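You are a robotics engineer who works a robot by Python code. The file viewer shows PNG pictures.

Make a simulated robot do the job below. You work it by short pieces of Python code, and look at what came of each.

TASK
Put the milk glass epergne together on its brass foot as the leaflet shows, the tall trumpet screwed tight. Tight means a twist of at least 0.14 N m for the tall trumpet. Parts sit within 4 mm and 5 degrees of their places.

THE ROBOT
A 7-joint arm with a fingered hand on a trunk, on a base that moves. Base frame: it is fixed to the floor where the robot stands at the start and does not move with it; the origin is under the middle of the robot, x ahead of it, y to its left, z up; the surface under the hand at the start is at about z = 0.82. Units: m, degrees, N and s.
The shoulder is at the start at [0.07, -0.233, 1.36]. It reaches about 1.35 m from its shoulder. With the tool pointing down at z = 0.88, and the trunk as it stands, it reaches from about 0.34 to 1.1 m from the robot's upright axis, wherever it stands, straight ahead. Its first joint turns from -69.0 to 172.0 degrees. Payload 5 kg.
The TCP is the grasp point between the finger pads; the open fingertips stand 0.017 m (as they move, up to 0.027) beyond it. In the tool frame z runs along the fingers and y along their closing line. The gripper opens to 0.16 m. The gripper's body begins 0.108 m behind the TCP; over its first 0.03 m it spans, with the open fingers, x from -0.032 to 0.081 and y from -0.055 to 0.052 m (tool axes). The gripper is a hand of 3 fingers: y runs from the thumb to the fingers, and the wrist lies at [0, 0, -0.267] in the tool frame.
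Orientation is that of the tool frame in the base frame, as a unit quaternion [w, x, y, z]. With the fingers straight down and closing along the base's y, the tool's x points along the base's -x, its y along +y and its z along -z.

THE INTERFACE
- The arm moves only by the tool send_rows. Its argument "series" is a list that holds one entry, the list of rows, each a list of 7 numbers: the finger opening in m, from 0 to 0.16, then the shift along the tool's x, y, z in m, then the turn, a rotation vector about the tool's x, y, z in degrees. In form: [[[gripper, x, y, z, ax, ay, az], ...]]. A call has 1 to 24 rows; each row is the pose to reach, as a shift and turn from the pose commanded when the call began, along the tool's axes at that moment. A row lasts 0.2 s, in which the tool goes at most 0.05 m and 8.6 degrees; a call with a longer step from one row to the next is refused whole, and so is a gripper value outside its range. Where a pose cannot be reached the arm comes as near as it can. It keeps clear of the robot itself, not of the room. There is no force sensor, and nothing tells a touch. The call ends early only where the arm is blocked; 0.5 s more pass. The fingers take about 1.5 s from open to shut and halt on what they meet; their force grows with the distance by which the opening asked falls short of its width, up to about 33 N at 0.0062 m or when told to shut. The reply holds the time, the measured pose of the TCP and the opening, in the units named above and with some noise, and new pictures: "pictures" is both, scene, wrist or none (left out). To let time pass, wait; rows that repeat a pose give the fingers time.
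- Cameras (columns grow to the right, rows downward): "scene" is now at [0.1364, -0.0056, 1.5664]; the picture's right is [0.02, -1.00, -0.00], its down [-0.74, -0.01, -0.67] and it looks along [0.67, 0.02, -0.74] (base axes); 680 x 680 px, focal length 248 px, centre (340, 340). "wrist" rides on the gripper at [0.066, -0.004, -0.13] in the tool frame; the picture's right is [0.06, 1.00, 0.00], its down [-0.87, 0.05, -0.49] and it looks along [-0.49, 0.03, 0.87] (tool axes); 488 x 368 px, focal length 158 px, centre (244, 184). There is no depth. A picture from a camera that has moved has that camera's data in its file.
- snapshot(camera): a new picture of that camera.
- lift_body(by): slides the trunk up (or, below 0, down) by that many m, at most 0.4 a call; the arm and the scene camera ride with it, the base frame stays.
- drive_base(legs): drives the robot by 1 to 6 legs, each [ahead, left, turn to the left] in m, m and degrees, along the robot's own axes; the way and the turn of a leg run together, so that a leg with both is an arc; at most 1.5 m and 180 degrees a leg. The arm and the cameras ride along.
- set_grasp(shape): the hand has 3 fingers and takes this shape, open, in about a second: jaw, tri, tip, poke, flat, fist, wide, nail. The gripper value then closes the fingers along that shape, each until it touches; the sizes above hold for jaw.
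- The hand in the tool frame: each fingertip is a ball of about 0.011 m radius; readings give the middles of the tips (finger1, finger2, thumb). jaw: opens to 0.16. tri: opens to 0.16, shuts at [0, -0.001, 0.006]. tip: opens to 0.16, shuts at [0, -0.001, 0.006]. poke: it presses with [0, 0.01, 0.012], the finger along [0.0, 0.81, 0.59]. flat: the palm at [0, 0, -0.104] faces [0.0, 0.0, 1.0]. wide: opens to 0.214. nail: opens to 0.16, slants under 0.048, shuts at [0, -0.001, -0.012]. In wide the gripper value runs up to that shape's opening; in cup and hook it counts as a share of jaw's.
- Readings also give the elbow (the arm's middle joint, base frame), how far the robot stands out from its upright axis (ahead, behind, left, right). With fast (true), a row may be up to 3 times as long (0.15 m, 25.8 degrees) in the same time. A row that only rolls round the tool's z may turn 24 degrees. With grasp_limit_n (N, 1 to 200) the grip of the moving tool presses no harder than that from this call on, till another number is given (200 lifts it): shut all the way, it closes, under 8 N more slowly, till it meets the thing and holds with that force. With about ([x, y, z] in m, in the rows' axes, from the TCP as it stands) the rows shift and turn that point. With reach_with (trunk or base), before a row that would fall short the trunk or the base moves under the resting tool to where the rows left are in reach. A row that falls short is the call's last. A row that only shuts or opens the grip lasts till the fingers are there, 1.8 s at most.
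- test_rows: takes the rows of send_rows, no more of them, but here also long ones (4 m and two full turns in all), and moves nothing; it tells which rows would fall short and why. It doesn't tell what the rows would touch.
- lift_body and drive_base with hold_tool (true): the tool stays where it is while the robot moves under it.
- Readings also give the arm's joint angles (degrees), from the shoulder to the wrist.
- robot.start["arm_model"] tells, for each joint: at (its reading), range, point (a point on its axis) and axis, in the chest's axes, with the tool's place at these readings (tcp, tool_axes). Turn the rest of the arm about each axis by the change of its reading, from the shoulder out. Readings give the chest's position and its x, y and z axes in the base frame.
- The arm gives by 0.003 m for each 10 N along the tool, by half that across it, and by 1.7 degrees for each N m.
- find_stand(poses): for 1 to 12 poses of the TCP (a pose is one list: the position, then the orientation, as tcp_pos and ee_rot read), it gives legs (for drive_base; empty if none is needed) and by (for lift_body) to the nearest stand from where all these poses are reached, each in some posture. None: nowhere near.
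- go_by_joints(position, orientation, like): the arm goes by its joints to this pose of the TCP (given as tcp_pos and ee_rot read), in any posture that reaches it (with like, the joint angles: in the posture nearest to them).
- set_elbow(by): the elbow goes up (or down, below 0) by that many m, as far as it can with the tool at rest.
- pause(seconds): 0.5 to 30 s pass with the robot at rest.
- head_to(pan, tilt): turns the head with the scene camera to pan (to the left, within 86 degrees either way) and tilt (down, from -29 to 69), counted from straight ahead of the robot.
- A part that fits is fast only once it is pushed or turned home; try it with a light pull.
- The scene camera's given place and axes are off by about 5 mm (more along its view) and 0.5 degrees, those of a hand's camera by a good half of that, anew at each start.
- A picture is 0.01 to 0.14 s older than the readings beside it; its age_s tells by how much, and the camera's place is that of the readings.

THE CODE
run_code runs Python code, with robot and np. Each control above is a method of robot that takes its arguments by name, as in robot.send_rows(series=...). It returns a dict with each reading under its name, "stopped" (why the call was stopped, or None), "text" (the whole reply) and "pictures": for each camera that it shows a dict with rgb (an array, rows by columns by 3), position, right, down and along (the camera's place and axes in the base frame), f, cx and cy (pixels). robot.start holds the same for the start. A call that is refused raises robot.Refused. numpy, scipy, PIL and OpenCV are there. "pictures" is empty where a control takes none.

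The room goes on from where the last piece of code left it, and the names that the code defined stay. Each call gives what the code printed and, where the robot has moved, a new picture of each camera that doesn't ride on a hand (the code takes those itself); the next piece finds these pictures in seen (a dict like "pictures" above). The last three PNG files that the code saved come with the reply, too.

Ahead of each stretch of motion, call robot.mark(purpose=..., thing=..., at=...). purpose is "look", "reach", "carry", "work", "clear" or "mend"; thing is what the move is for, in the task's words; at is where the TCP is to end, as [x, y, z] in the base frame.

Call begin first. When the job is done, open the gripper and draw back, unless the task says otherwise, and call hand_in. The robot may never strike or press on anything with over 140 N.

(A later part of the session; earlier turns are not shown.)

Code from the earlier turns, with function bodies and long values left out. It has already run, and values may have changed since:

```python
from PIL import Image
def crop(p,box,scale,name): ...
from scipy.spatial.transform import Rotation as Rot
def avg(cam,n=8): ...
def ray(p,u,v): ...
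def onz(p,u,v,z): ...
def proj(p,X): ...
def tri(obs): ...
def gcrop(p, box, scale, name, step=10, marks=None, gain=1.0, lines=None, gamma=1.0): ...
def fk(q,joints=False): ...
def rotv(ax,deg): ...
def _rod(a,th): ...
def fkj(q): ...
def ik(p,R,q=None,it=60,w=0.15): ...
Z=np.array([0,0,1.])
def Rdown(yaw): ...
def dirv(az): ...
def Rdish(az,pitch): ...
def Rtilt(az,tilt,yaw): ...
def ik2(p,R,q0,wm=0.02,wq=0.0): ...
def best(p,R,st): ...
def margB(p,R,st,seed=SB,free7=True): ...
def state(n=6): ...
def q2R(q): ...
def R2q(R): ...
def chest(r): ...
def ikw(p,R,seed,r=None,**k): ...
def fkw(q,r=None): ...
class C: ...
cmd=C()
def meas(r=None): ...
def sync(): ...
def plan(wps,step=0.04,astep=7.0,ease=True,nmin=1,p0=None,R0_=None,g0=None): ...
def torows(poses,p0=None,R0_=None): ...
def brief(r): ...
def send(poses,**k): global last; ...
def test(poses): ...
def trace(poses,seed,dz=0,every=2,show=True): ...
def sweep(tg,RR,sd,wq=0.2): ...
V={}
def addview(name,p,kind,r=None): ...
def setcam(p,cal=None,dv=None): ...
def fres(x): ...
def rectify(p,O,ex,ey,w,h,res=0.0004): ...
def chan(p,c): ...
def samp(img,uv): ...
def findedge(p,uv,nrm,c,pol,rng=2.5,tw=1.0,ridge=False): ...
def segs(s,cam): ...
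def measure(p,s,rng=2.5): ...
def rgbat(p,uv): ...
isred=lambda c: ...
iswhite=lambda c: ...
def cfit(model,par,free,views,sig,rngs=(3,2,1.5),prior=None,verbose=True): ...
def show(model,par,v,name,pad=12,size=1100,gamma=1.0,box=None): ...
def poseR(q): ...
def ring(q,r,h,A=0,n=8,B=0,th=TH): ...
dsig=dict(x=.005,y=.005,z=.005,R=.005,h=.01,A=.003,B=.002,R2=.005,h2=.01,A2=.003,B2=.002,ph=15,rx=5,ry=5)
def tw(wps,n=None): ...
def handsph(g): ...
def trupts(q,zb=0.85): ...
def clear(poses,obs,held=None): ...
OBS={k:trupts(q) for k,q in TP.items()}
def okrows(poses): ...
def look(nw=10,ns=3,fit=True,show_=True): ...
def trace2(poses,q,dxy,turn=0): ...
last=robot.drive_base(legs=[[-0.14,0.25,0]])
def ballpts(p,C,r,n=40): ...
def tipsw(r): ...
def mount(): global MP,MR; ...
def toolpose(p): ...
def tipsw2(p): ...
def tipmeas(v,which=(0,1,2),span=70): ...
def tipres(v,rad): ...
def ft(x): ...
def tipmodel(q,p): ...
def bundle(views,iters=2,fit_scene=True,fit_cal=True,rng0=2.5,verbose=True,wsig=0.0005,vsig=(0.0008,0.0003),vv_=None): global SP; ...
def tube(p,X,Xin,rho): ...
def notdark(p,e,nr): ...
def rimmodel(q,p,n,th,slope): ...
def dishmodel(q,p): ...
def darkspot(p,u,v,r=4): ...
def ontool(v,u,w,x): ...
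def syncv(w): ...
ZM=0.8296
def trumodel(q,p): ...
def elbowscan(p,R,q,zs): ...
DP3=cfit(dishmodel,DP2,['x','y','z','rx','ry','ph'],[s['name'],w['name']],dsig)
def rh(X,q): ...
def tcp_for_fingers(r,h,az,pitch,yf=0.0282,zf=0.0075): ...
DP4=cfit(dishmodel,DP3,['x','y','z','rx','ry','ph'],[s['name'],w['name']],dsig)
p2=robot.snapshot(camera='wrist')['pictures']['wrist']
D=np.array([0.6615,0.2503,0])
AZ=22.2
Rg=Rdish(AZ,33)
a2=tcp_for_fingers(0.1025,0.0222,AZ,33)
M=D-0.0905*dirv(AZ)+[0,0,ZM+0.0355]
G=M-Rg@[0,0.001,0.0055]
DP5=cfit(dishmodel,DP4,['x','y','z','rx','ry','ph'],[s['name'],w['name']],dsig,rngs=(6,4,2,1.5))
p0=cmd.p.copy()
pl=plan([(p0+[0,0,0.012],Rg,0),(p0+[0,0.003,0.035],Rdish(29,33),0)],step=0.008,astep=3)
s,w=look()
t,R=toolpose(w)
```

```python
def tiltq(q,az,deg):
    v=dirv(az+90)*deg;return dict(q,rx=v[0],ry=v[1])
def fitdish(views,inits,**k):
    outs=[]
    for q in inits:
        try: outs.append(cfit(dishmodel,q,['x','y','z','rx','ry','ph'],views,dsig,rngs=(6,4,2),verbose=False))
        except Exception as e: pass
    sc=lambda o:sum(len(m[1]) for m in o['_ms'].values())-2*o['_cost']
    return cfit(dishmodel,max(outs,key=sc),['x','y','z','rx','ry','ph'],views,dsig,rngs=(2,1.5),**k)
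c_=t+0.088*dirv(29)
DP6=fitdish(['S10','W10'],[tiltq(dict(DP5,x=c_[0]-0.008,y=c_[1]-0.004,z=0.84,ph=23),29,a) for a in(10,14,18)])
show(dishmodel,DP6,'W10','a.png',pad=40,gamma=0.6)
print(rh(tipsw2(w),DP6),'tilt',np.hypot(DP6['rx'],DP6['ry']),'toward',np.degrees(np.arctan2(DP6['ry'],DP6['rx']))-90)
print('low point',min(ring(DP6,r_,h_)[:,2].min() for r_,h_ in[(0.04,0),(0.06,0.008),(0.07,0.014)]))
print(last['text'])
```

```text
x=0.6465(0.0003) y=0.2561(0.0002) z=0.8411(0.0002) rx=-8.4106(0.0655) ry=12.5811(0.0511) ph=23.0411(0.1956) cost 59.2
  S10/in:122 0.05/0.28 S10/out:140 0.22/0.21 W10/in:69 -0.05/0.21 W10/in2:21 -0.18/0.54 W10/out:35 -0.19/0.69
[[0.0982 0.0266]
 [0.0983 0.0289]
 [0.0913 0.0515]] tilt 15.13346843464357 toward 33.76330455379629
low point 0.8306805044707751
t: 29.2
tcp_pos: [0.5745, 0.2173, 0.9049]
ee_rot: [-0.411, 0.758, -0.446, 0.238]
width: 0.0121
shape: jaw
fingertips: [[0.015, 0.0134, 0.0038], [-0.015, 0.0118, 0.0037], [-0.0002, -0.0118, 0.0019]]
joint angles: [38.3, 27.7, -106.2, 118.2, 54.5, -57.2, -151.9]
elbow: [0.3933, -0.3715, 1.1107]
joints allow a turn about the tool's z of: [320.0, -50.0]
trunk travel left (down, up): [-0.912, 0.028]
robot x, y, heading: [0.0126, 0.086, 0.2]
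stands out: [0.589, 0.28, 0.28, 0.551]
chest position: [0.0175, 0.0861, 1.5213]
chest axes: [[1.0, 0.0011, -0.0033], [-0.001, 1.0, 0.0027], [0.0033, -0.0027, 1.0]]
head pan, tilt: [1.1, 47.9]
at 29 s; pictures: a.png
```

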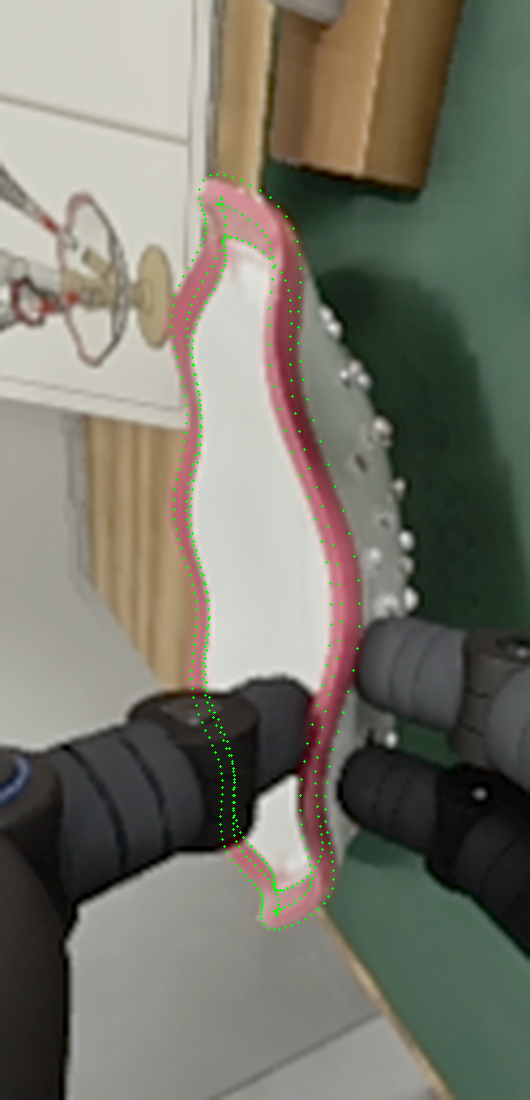

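```python
p0=cmd.p.copy()
pl=plan([(p0+[0,0.002,0.004],Rdish(36,11),0)],step=0.008,astep=3);print(len(pl),okrows(pl));clear(pl,{k:OBS[k] for k in('T1','T2','T3')})
robot.mark(purpose='carry',thing='dish',at=[0.88,-0.33,0.93])
send(pl);print(last['fingertips'],last['elbow'])
s,w=look();t,R=toolpose(w);print('tool-cmd',np.round((t-cmd.p)*1000,1),np.degrees(Rot.from_matrix(R@cmd.R.T).as_rotvec()))
def dish_guess(q,pA,RA,pB,RB,droop=0):
    """carry the pose q from tool pose A to tool pose B, with extra droop about the tool's x"""
    Rq=poseR(q)@rotv(Z,q['ph']);o=np.array([q['x'],q['y'],q['z']])
    Rl=RA.T@Rq;ol=RA.T@(o-pA);Rd=rotv([1,0,0],-droop);pv=np.array([0,0,0.003])
    Rn=RB@Rd@Rl;on=pB+RB@(pv+Rd@(ol-pv))
    z=Rn[:,2];ax=np.cross(Z,z);an=np.degrees(np.arcsin(np.linalg.norm(ax)));v=ax/max(1e-9,np.linalg.norm(ax))*an
    n=dict(q,x=on[0],y=on[1],z=on[2],rx=v[0],ry=v[1]);Rz=poseR(n).T@Rn;n['ph']=np.degrees(np.arctan2(Rz[1,0],Rz[0,0]));return n
def dinfo(q,w):
    t,R=toolpose(w);o=np.array([q['x'],q['y'],q['z']]);z=R.T@poseR(q)[:,2]
    print('tips in dish',rh(tipsw2(w),q).tolist(),'tilt',round(np.hypot(q['rx'],q['ry']),2),'toward',round(np.degrees(np.arctan2(q['ry'],q['rx']))-90),'low',round(min(ring(q,r_,h_)[:,2].min() for r_,h_ in[(0.04,0),(0.06,0.008),(0.07,0.014)]),4))
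    print('origin in tool',R.T@(o-t),'axis in tool',z,'level pitch',round(np.degrees(np.arctan2(-z[2],-z[1])),2))
dinfo(DP6,V['W10'])
DP7=fitdish([s['name'],w['name']],[dish_guess(DP6,*toolpose(V['W10']),t,R,d) for d in(0,4,8,12,16,20)]);dinfo(DP7,w)
show(dishmodel,DP7,w['name'],'a.png',pad=40,gamma=0.6)
```

```text
10 OK
{'T1': (0.101, 6), 'T2': (0.042, 0), 'T3': (0.139, 9)}
t 31.8 stopped None tcp [0.5741 0.2183 0.9096] err mm [ 0.2 -1.3  1.7] rot err [ 0.18  0.22 -0.03] w 0.012 q [36.1, 29.3, -112.1, 110.3, 61.9, -25.8, -152.1] trunk [-0.912, 0.028]
[[0.0154, 0.012, 0.004], [-0.0145, 0.0134, 0.0044], [-0.0003, -0.0128, 0.0032]] [0.3714, -0.3858, 1.1045]
views 11
tool-cmd [-0.6 -0.5  0.4] [ 0.1156  0.0499 -0.1948]
tips in dish [[0.0982, 0.0266], [0.0983, 0.0289], [0.0913, 0.0515]] tilt 15.13 toward 34 low 0.8307
origin in tool [0.0024 0.0087 0.1047] axis in tool [-0.024  -0.9501 -0.311 ] level pitch 18.12
x=0.6566(0.0002) y=0.2764(0.0002) z=0.8726(0.0000) rx=-0.1169(0.0610) ry=-3.9081(0.0512) ph=29.7947(0.1438) cost 50.5
  S11/in:150 0.05/0.14 S11/out:150 0.14/0.19 W11/in:65 -0.03/0.14 W11/in2:18 -0.03/0.50 W11/out:51 -0.23/0.54
tips in dish [[0.099, 0.028], [0.0991, 0.0278], [0.0927, 0.0529]] tilt 3.91 toward -182 low 0.8699
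origin in tool [0.0023 0.0159 0.106 ] axis in tool [-0.0437 -0.969  -0.243 ] level pitch 14.08
at 32 s; pictures: scene, w.png, a.png
```

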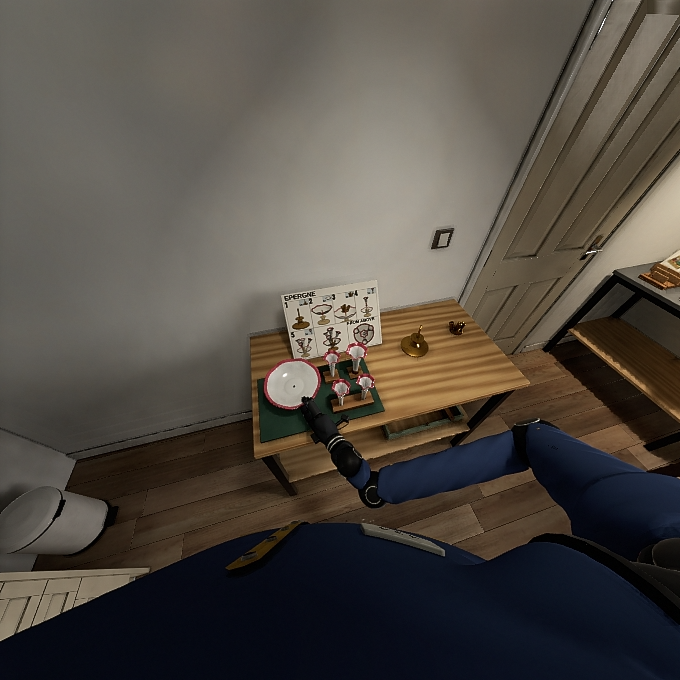

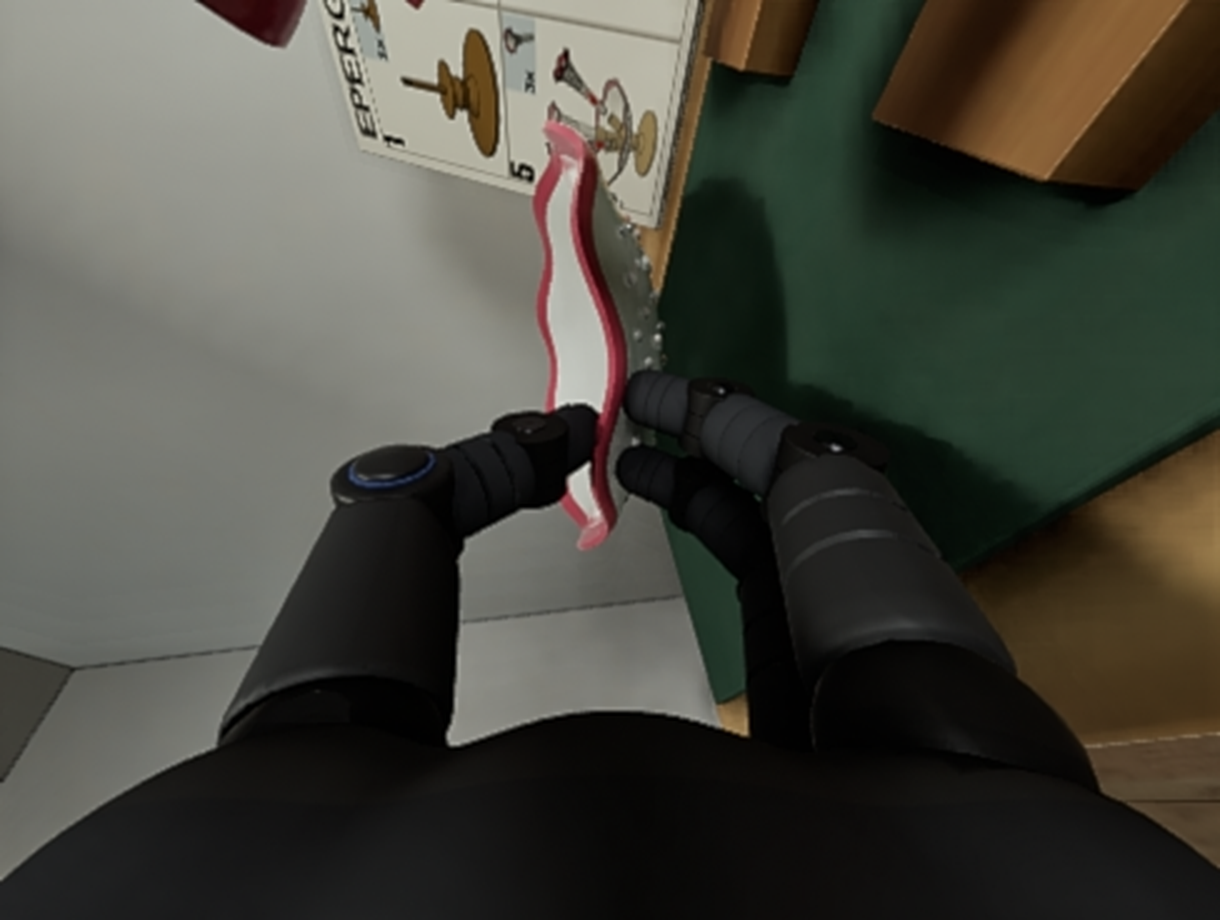

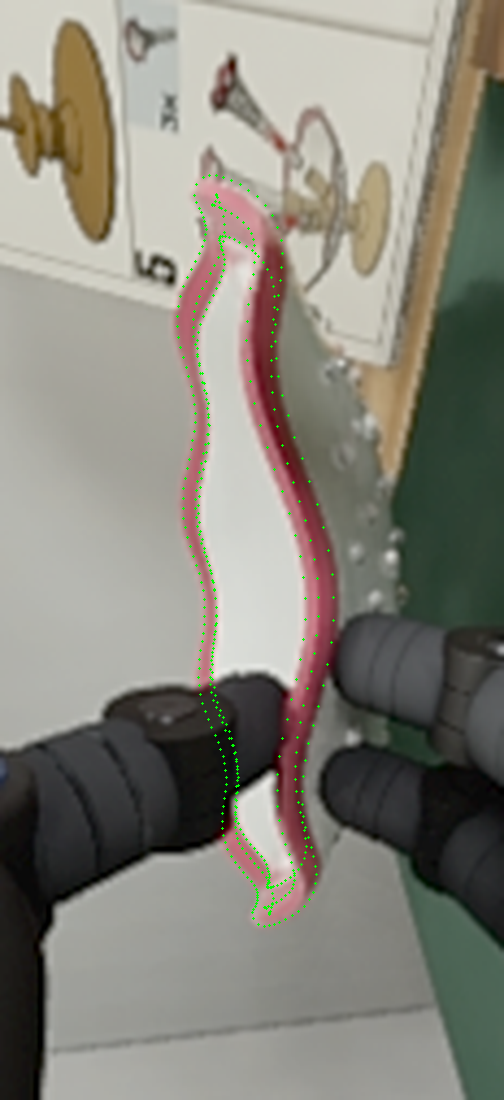

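```python
last=robot.pause(seconds=2);brief(last);print(last['fingertips'])
s,w=look(show_=False);t,R=toolpose(w);print('tool-cmd',np.round((t-cmd.p)*1000,1),np.degrees(Rot.from_matrix(R@cmd.R.T).as_rotvec()))
DP8=fitdish([s['name'],w['name']],[DP7]);dinfo(DP8,w)
d=np.abs(w['f32']-V['W11']['f32']).mean(2);Image.fromarray(np.clip(d*6,0,255).astype(np.uint8)).resize((976,736)).save('a.png')
```

```text
t 33.8 stopped None tcp [0.574  0.2185 0.9096] err mm [ 0.1 -1.1  1.7] rot err [ 0.18  0.22 -0.03] w 0.0118 q [36.1, 29.3, -112.1, 110.3, 61.8, -25.8, -152.1] trunk [-0.912, 0.028]
[[0.0155, 0.0133, 0.0044], [-0.0149, 0.0119, 0.0044], [-0.0003, -0.0128, 0.0032]]
views 12
tool-cmd [-0.6 -0.4  0.5] [ 0.1175  0.0586 -0.1883]
x=0.6566(0.0002) y=0.2767(0.0002) z=0.8727(0.0001) rx=-0.1144(0.0601) ry=-3.9869(0.0520) ph=30.1366(0.1963) cost 45.3
  S12/in:150 0.05/0.13 S12/out:150 0.14/0.18 W12/in:66 -0.01/0.15 W12/in2:18 -0.14/0.50 W12/out:51 -0.05/0.46
tips in dish [[0.0991, 0.0267], [0.099, 0.0295], [0.0928, 0.053]] tilt 3.99 toward -182 low 0.8699
origin in tool [0.0022 0.0159 0.1062] axis in tool [-0.0446 -0.9687 -0.2442] level pitch 14.15
at 34 s; pictures: scene, a.png
```

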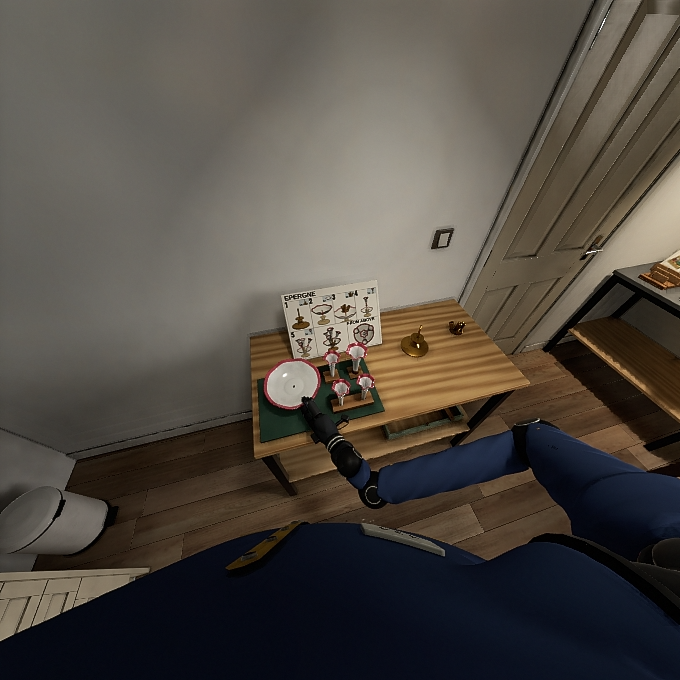

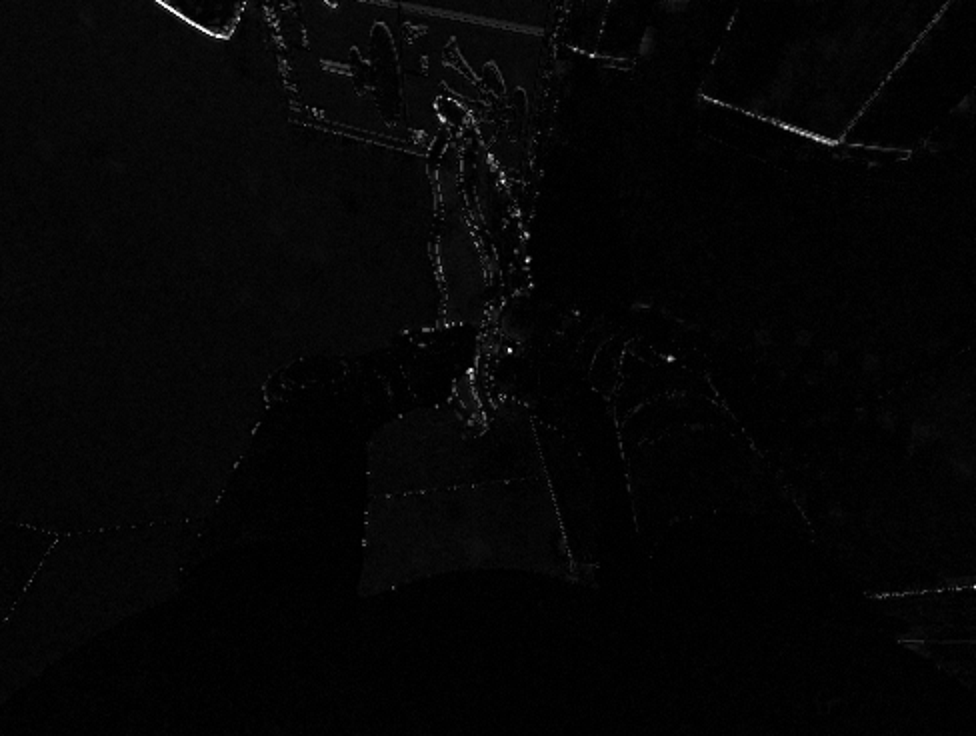

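```python
def footmodel(q,p):
    o=[];q=dict(q,z=0)
    th=np.linspace(0,2*np.pi,80,endpoint=False);cam=p['position'];az=np.arctan2(cam[1]-q['y'],cam[0]-q['x'])
    near=np.cos(th-az)>0.2;far=np.cos(th-az)<0.05
    Xs=ring(q,q['rs'],q['zs'],th=th);us=proj(p,ring(q,0,q['zs'],th=th[:1]))[0];rs=np.linalg.norm(proj(p,Xs)-us,axis=1).max()
    Xb=ring(q,q['rb'],q['zb0'],th=th);Xt=ring(q,q['rb'],q['zb1'],th=th)
    wood=lambda p,e,nr:(rgbat(p,e-2*nr)[:,2]>40)&(rgbat(p,e+2*nr)[:,2]<rgbat(p,e-2*nr)[:,2]*0.7)&(rgbat(p,e+2*nr)[:,0]>35)
    o.append(('bn',Xb,ring(q,q['rb']-.005,q['zb0'],th=th),'B',-1,10,lambda p,e,nr:wood(p,e,nr)&near))
    hid=np.linalg.norm(proj(p,Xt)-us,axis=1)<rs+2
    o.append(('bf',Xt,ring(q,q['rb']-.005,q['zb1'],th=th),'B',-1,10,lambda p,e,nr:wood(p,e,nr)&far&~hid))
    o.append(('s',Xs,ring(q,q['rs']-.005,q['zs'],th=th),'B',-1,10,lambda p,e,nr:wood(p,e,nr)&far))
    return o
fsig=dict(x=.004,y=.004,rb=.004,zb0=.002,zb1=.003,rs=.003,zs=.004)
FP=cfit(footmodel,dict(x=0.917,y=-0.25,rb=0.064,zb0=0.823,zb1=0.828,rs=0.03,zs=0.892),list(fsig),['S0','S1','S2','S5','S8','W0','W1','W2'],fsig)
show(footmodel,FP,'W0','a.png',size=700,gamma=0.7);show(footmodel,FP,'S1','b.png',size=700,gamma=0.7)
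F=np.array([FP['x'],FP['y'],0])
def held(q,w):
    t,R=toolpose(w);return R.T@(np.array([q['x'],q['y'],q['z']])-t),R.T@poseR(q)[:,2]
def dishpose(center,az,ol,al,up=0):
    R=Rdish(az,14);z=R@al;ax=np.cross(z,Z);R=Rot.from_rotvec(ax/np.linalg.norm(ax)*np.arcsin(np.linalg.norm(ax))).as_matrix()@R
    R=rotv(dirv(az-90),up)@R
    return np.asarray(center)-R@ol,R
ol,al=held(DP8,w)
A=dishpose([0.655,0.285,0.95],38,ol,al,2);B=dishpose([0.66,0.26,1.04],50,ol,al,2);C_=dishpose([0.66,0.22,1.045],60,ol,al,2)
pl=plan([A+(0,),B+(0,),C_+(0,)],step=0.02,astep=3);print(len(pl),okrows(pl))
hd=np.array([list(ol+np.linalg.qr(np.c_[al,np.eye(3)])[0][:,1:3]@[r_*np.cos(a),r_*np.sin(a)]+al*h_)+[0.003] for r_,h_ in[(0.107,0.044),(0.08,0.02),(0.04,0)] for a in np.linspace(0,6.28,48)])
ob={k:v for k,v in OBS.items() if k!='dish'};clear(pl,ob,hd)
clear([(pl[-1][0]+np.array([0.14,-0.25,0])*s_,pl[-1][1],0) for s_ in np.linspace(0,1,12)],ob,hd)
```

```text
x=0.9178(0.0003) y=-0.2510(0.0001) rb=0.0643(0.0003) zb0=0.8219(0.0007) zb1=0.8313(0.0008) rs=0.0296(0.0005) zs=0.8876(0.0009) cost 28.3
  S0/bn:30 -0.09/0.14 S0/bf:24 -0.07/0.11 S0/s:38 0.08/0.17 S1/bn:21 0.09/0.23 S1/bf:24 -0.03/0.12 S1/s:36 0.00/0.19 S2/bn:20 0.03/0.18 S2/bf:21 0.10/0.15 S2/s:31 0.08/0.32 S5/bn:24 -0.11/0.13 S5/bf:22 0.05/0.11 S5/s:38 -0.01/0.12 S8/bn:25 -0.12/0.14 S8/bf:22 0.07/0.12 S8/s:37 -0.03/0.11 W0/bn:26 0.08/0.18 W0/bf:23 -0.09/0.20 W0/s:39 -0.11/0.12 W1/bn:15 -0.06/0.26 W1/bf:11 0.11/0.24 W2/bn:20 -0.01/0.36 W2/bf:24 0.00/0.19 W2/s:26 0.05/0.44
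14 OK
{'T1': (0.07, 13), 'T2': (0.04, 2), 'T3': (0.032, 3), 'TT': (0.117, 13), 'leaf': (0.099, 0)}
{'T1': (0.061, 4), 'T2': (0.062, 0), 'T3': (0.063, 3), 'TT': (0.055, 7), 'leaf': (0.13, 11)}
at 34 s; pictures: scene, a.png, b.png
```

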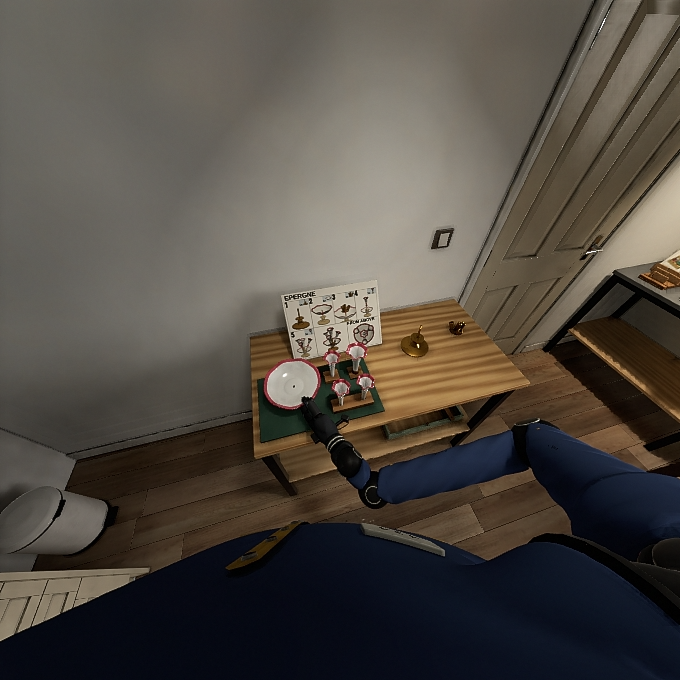

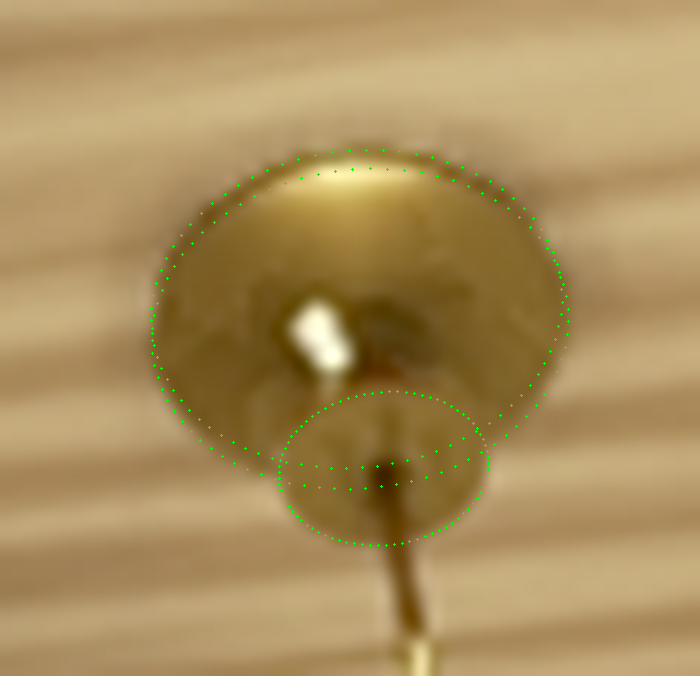

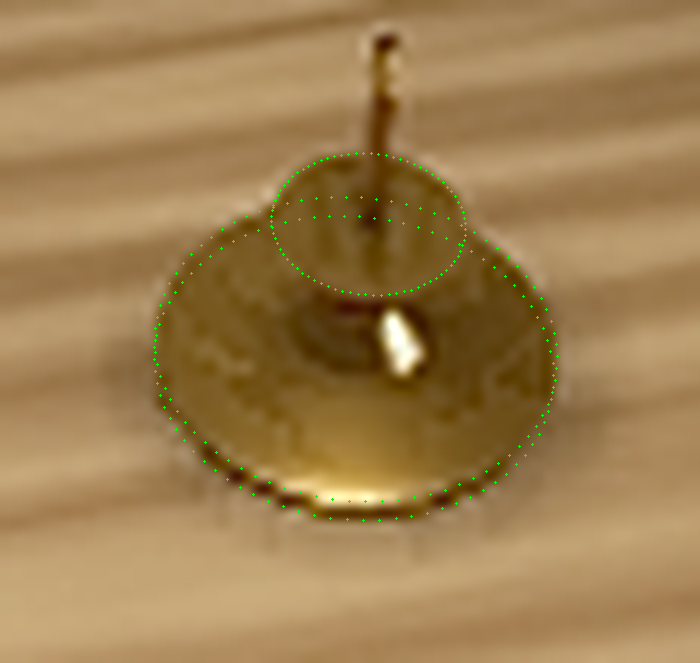

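```python
robot.mark(purpose='carry',thing='dish',at=[0.89,-0.353,0.93])
send(pl);print(last['fingertips'],last['elbow'])
s,w=look();t,R=toolpose(w);print('tool-cmd',np.round((t-cmd.p)*1000,1),np.degrees(Rot.from_matrix(R@cmd.R.T).as_rotvec()))
DP9=fitdish([s['name'],w['name']],[dish_guess(DP8,*toolpose(V['W12']),t,R,d) for d in(0,3)]);dinfo(DP9,w)
c,Rc=chest(last);qn=np.array(last['joint angles'])
for dxy in [(0.14,-0.25),(0.12,-0.3),(0.17,-0.3)]:
  for az in(65,80):
    p0=cmd.p+[dxy[0],dxy[1],0]
    pl=plan([dishpose(F+[0,0,1.0],az,ol,al)+(0,),dishpose(F+[0,0,0.888],az,ol,al)+(0,)],p0=p0)
    qs,em=trace2(pl,qn,dxy);print(dxy,az,round(em,4),'min',np.round(qs.min(0)),'max',np.round(qs.max(0)),'end',np.round(qs[-1]))
```

```text
t 37.1 stopped None tcp [0.6094 0.1322 1.0831] err mm [-0.1 -1.   0.2] rot err [ 0.21 -0.02  0.21] w 0.0121 q [63.6, 51.1, -115.5, 126.6, 25.9, -13.3, -126.0] trunk [-0.912, 0.028]
[[0.0155, 0.0133, 0.0044], [-0.0149, 0.0119, 0.0044], [0.0005, -0.0124, 0.0022]] [0.4164, -0.5626, 1.3414]
views 13
tool-cmd [1.2 0.2 1.6] [0.0885 0.0375 0.1398]
x=0.6608(0.0001) y=0.2187(0.0002) z=1.0483(0.0001) rx=2.5616(0.0464) ry=-2.3963(0.0619) ph=53.8669(0.1786) cost 50.2
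  S13/in:146 0.02/0.17 S13/out:146 -0.01/0.14 W13/in:65 -0.00/0.14 W13/in2:26 -0.29/0.62 W13/out:46 -0.02/0.48
tips in dish [[0.097, 0.0272], [0.0968, 0.0304], [0.0912, 0.0534]] tilt 3.51 toward -133 low 1.0458
origin in tool [0.0027 0.0146 0.1043] axis in tool [-0.0599 -0.9619 -0.2669] level pitch 15.51
(0.14, -0.25) 65 0.0 min [  55.   54. -115.   96.   12.  -10. -124.] max [  67.   65. -106.  125.   24.   25. -116.] end [  55.   58. -106.   96.   17.   25. -120.]
(0.14, -0.25) 80 0.0 min [  60.   54. -115.   84.    4.   -9. -124.] max [  70.   62. -107.  125.   23.   44. -116.] end [  60.   54. -107.   84.    8.   44. -122.]
(0.12, -0.3) 65 0.0 min [  56.   53. -114.   95.   12.  -10. -124.] max [  67.   60. -106.  125.   24.   21. -115.] end [  56.   54. -106.   95.   17.   21. -119.]
(0.12, -0.3) 80 0.0 min [  61.   50. -114.   84.    5.   -9. -123.] max [  70.   58. -107.  124.   23.   41. -115.] end [  61.   50. -107.   84.    8.   41. -121.]
(0.17, -0.3) 65 0.0 min [  55.   54. -115.  100.   14.   -9. -124.] max [  66.   63. -108.  125.   24.   19. -118.] end [  55.   57. -108.  100.   18.   19. -121.]
(0.17, -0.3) 80 0.0 min [  60.   53. -115.   90.    6.   -8. -123.] max [  70.   61. -108.  124.   23.   38. -117.] end [  60.   53. -108.   90.    9.   38. -123.]
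at 37 s; pictures: scene, w.png
```

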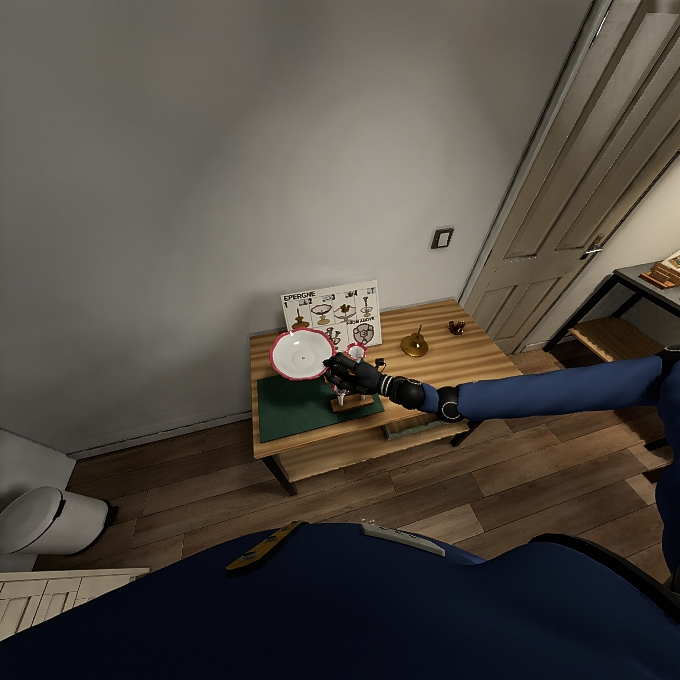

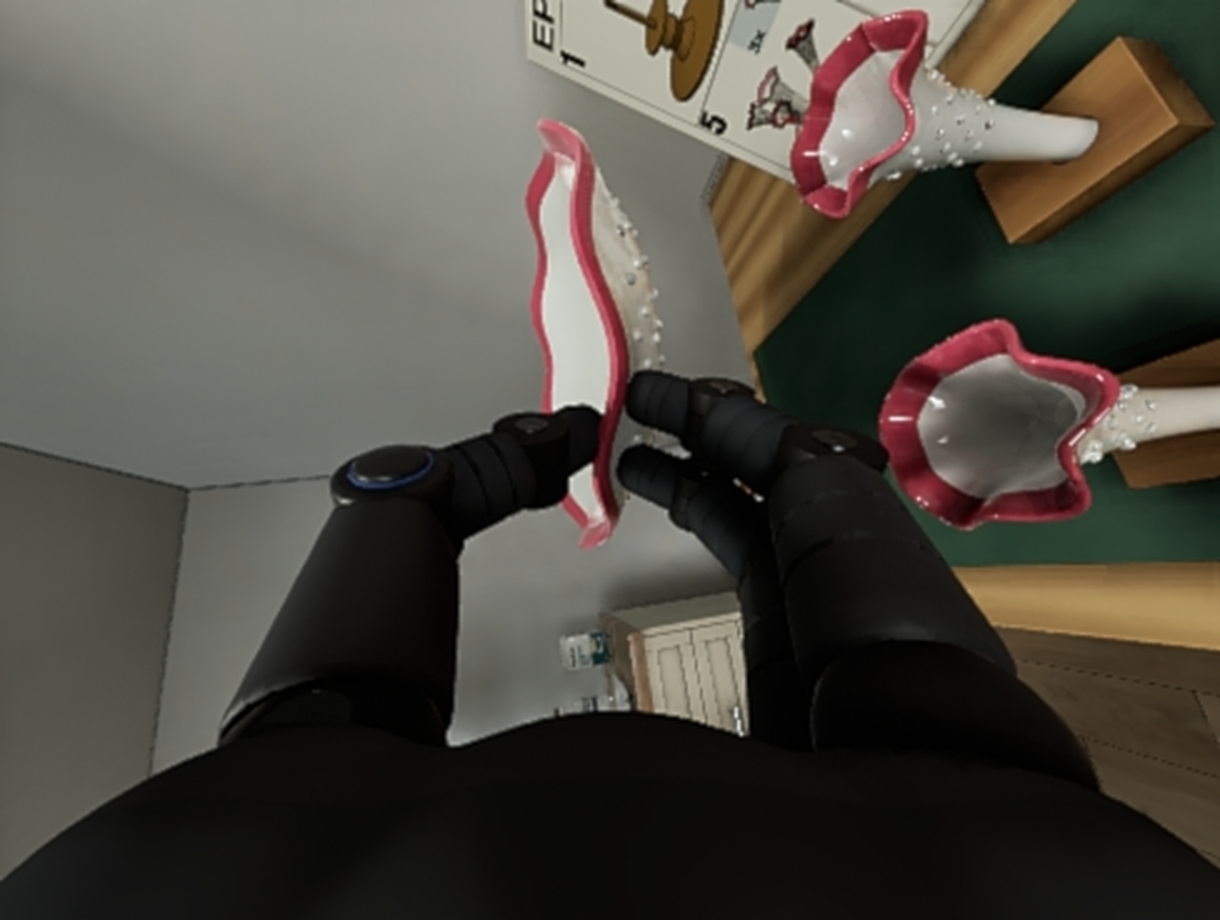

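```python
for v,q in(('W12',DP8),('W13',DP9)):
    q=cfit(dishmodel,q,['x','y','z','rx','ry','ph'],[v],dsig,rngs=(2,1.5),verbose=False);dinfo(q,V[v])
robot.mark(purpose='carry',thing='dish',at=[0.89,-0.353,0.93])
last=robot.drive_base(legs=[[0.14,-0.27,0]]);sync();brief(last);print(last['robot x, y, heading'],last['fingertips'])
s,w=look();t,R=toolpose(w);syncv(w)
DP10=fitdish([s['name'],w['name']],[dish_guess(DP9,*toolpose(V['W13']),t,R,d) for d in(0,3)]);dinfo(DP10,w)
dinfo(cfit(dishmodel,DP10,['x','y','z','rx','ry','ph'],[w['name']],dsig,rngs=(2,1.5),verbose=False),w)
```

```text
tips in dish [[0.0995, 0.0269], [0.0992, 0.0296], [0.0931, 0.0531]] tilt 4.04 toward -182 low 0.8697
origin in tool [0.0015 0.0159 0.1065] axis in tool [-0.0457 -0.9686 -0.2445] level pitch 14.17
tips in dish [[0.0994, 0.0276], [0.0992, 0.0307], [0.0936, 0.0537]] tilt 3.54 toward -131 low 1.0457
origin in tool [0.0026 0.0142 0.1068] axis in tool [-0.0579 -0.9617 -0.2679] level pitch 15.57
t 40.0 stopped None tcp [ 0.7516 -0.1367  1.0843] err mm [0. 0. 0.] rot err [0. 0. 0.] w 0.0121 q [63.6, 51.2, -115.5, 126.6, 25.9, -13.3, -125.9] trunk [-0.913, 0.027]
[0.1532, -0.1818, 0.3] [[0.0155, 0.0133, 0.0044], [-0.0149, 0.0119, 0.0044], [0.0005, -0.0124, 0.0022]]
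views 14
x=0.8017(0.0002) y=-0.0504(0.0002) z=1.0485(0.0001) rx=2.4742(0.0459) ry=-2.2641(0.0641) ph=53.9984(0.1696) cost 57.3
  S14/in:145 0.04/0.17 S14/out:146 -0.03/0.15 W14/in:69 -0.01/0.20 W14/in2:26 -0.21/0.68 W14/out:50 -0.03/0.50
tips in dish [[0.0957, 0.0268], [0.0958, 0.0299], [0.0901, 0.053]] tilt 3.35 toward -132 low 1.0462
origin in tool [0.0034 0.0147 0.1031] axis in tool [-0.0588 -0.9626 -0.2645] level pitch 15.36
tips in dish [[0.0999, 0.0279], [0.0998, 0.031], [0.0941, 0.0541]] tilt 3.59 toward -130 low 1.0456
origin in tool [0.0026 0.0143 0.1074] axis in tool [-0.0571 -0.9614 -0.269 ] level pitch 15.63
at 40 s; pictures: scene, w.png
```

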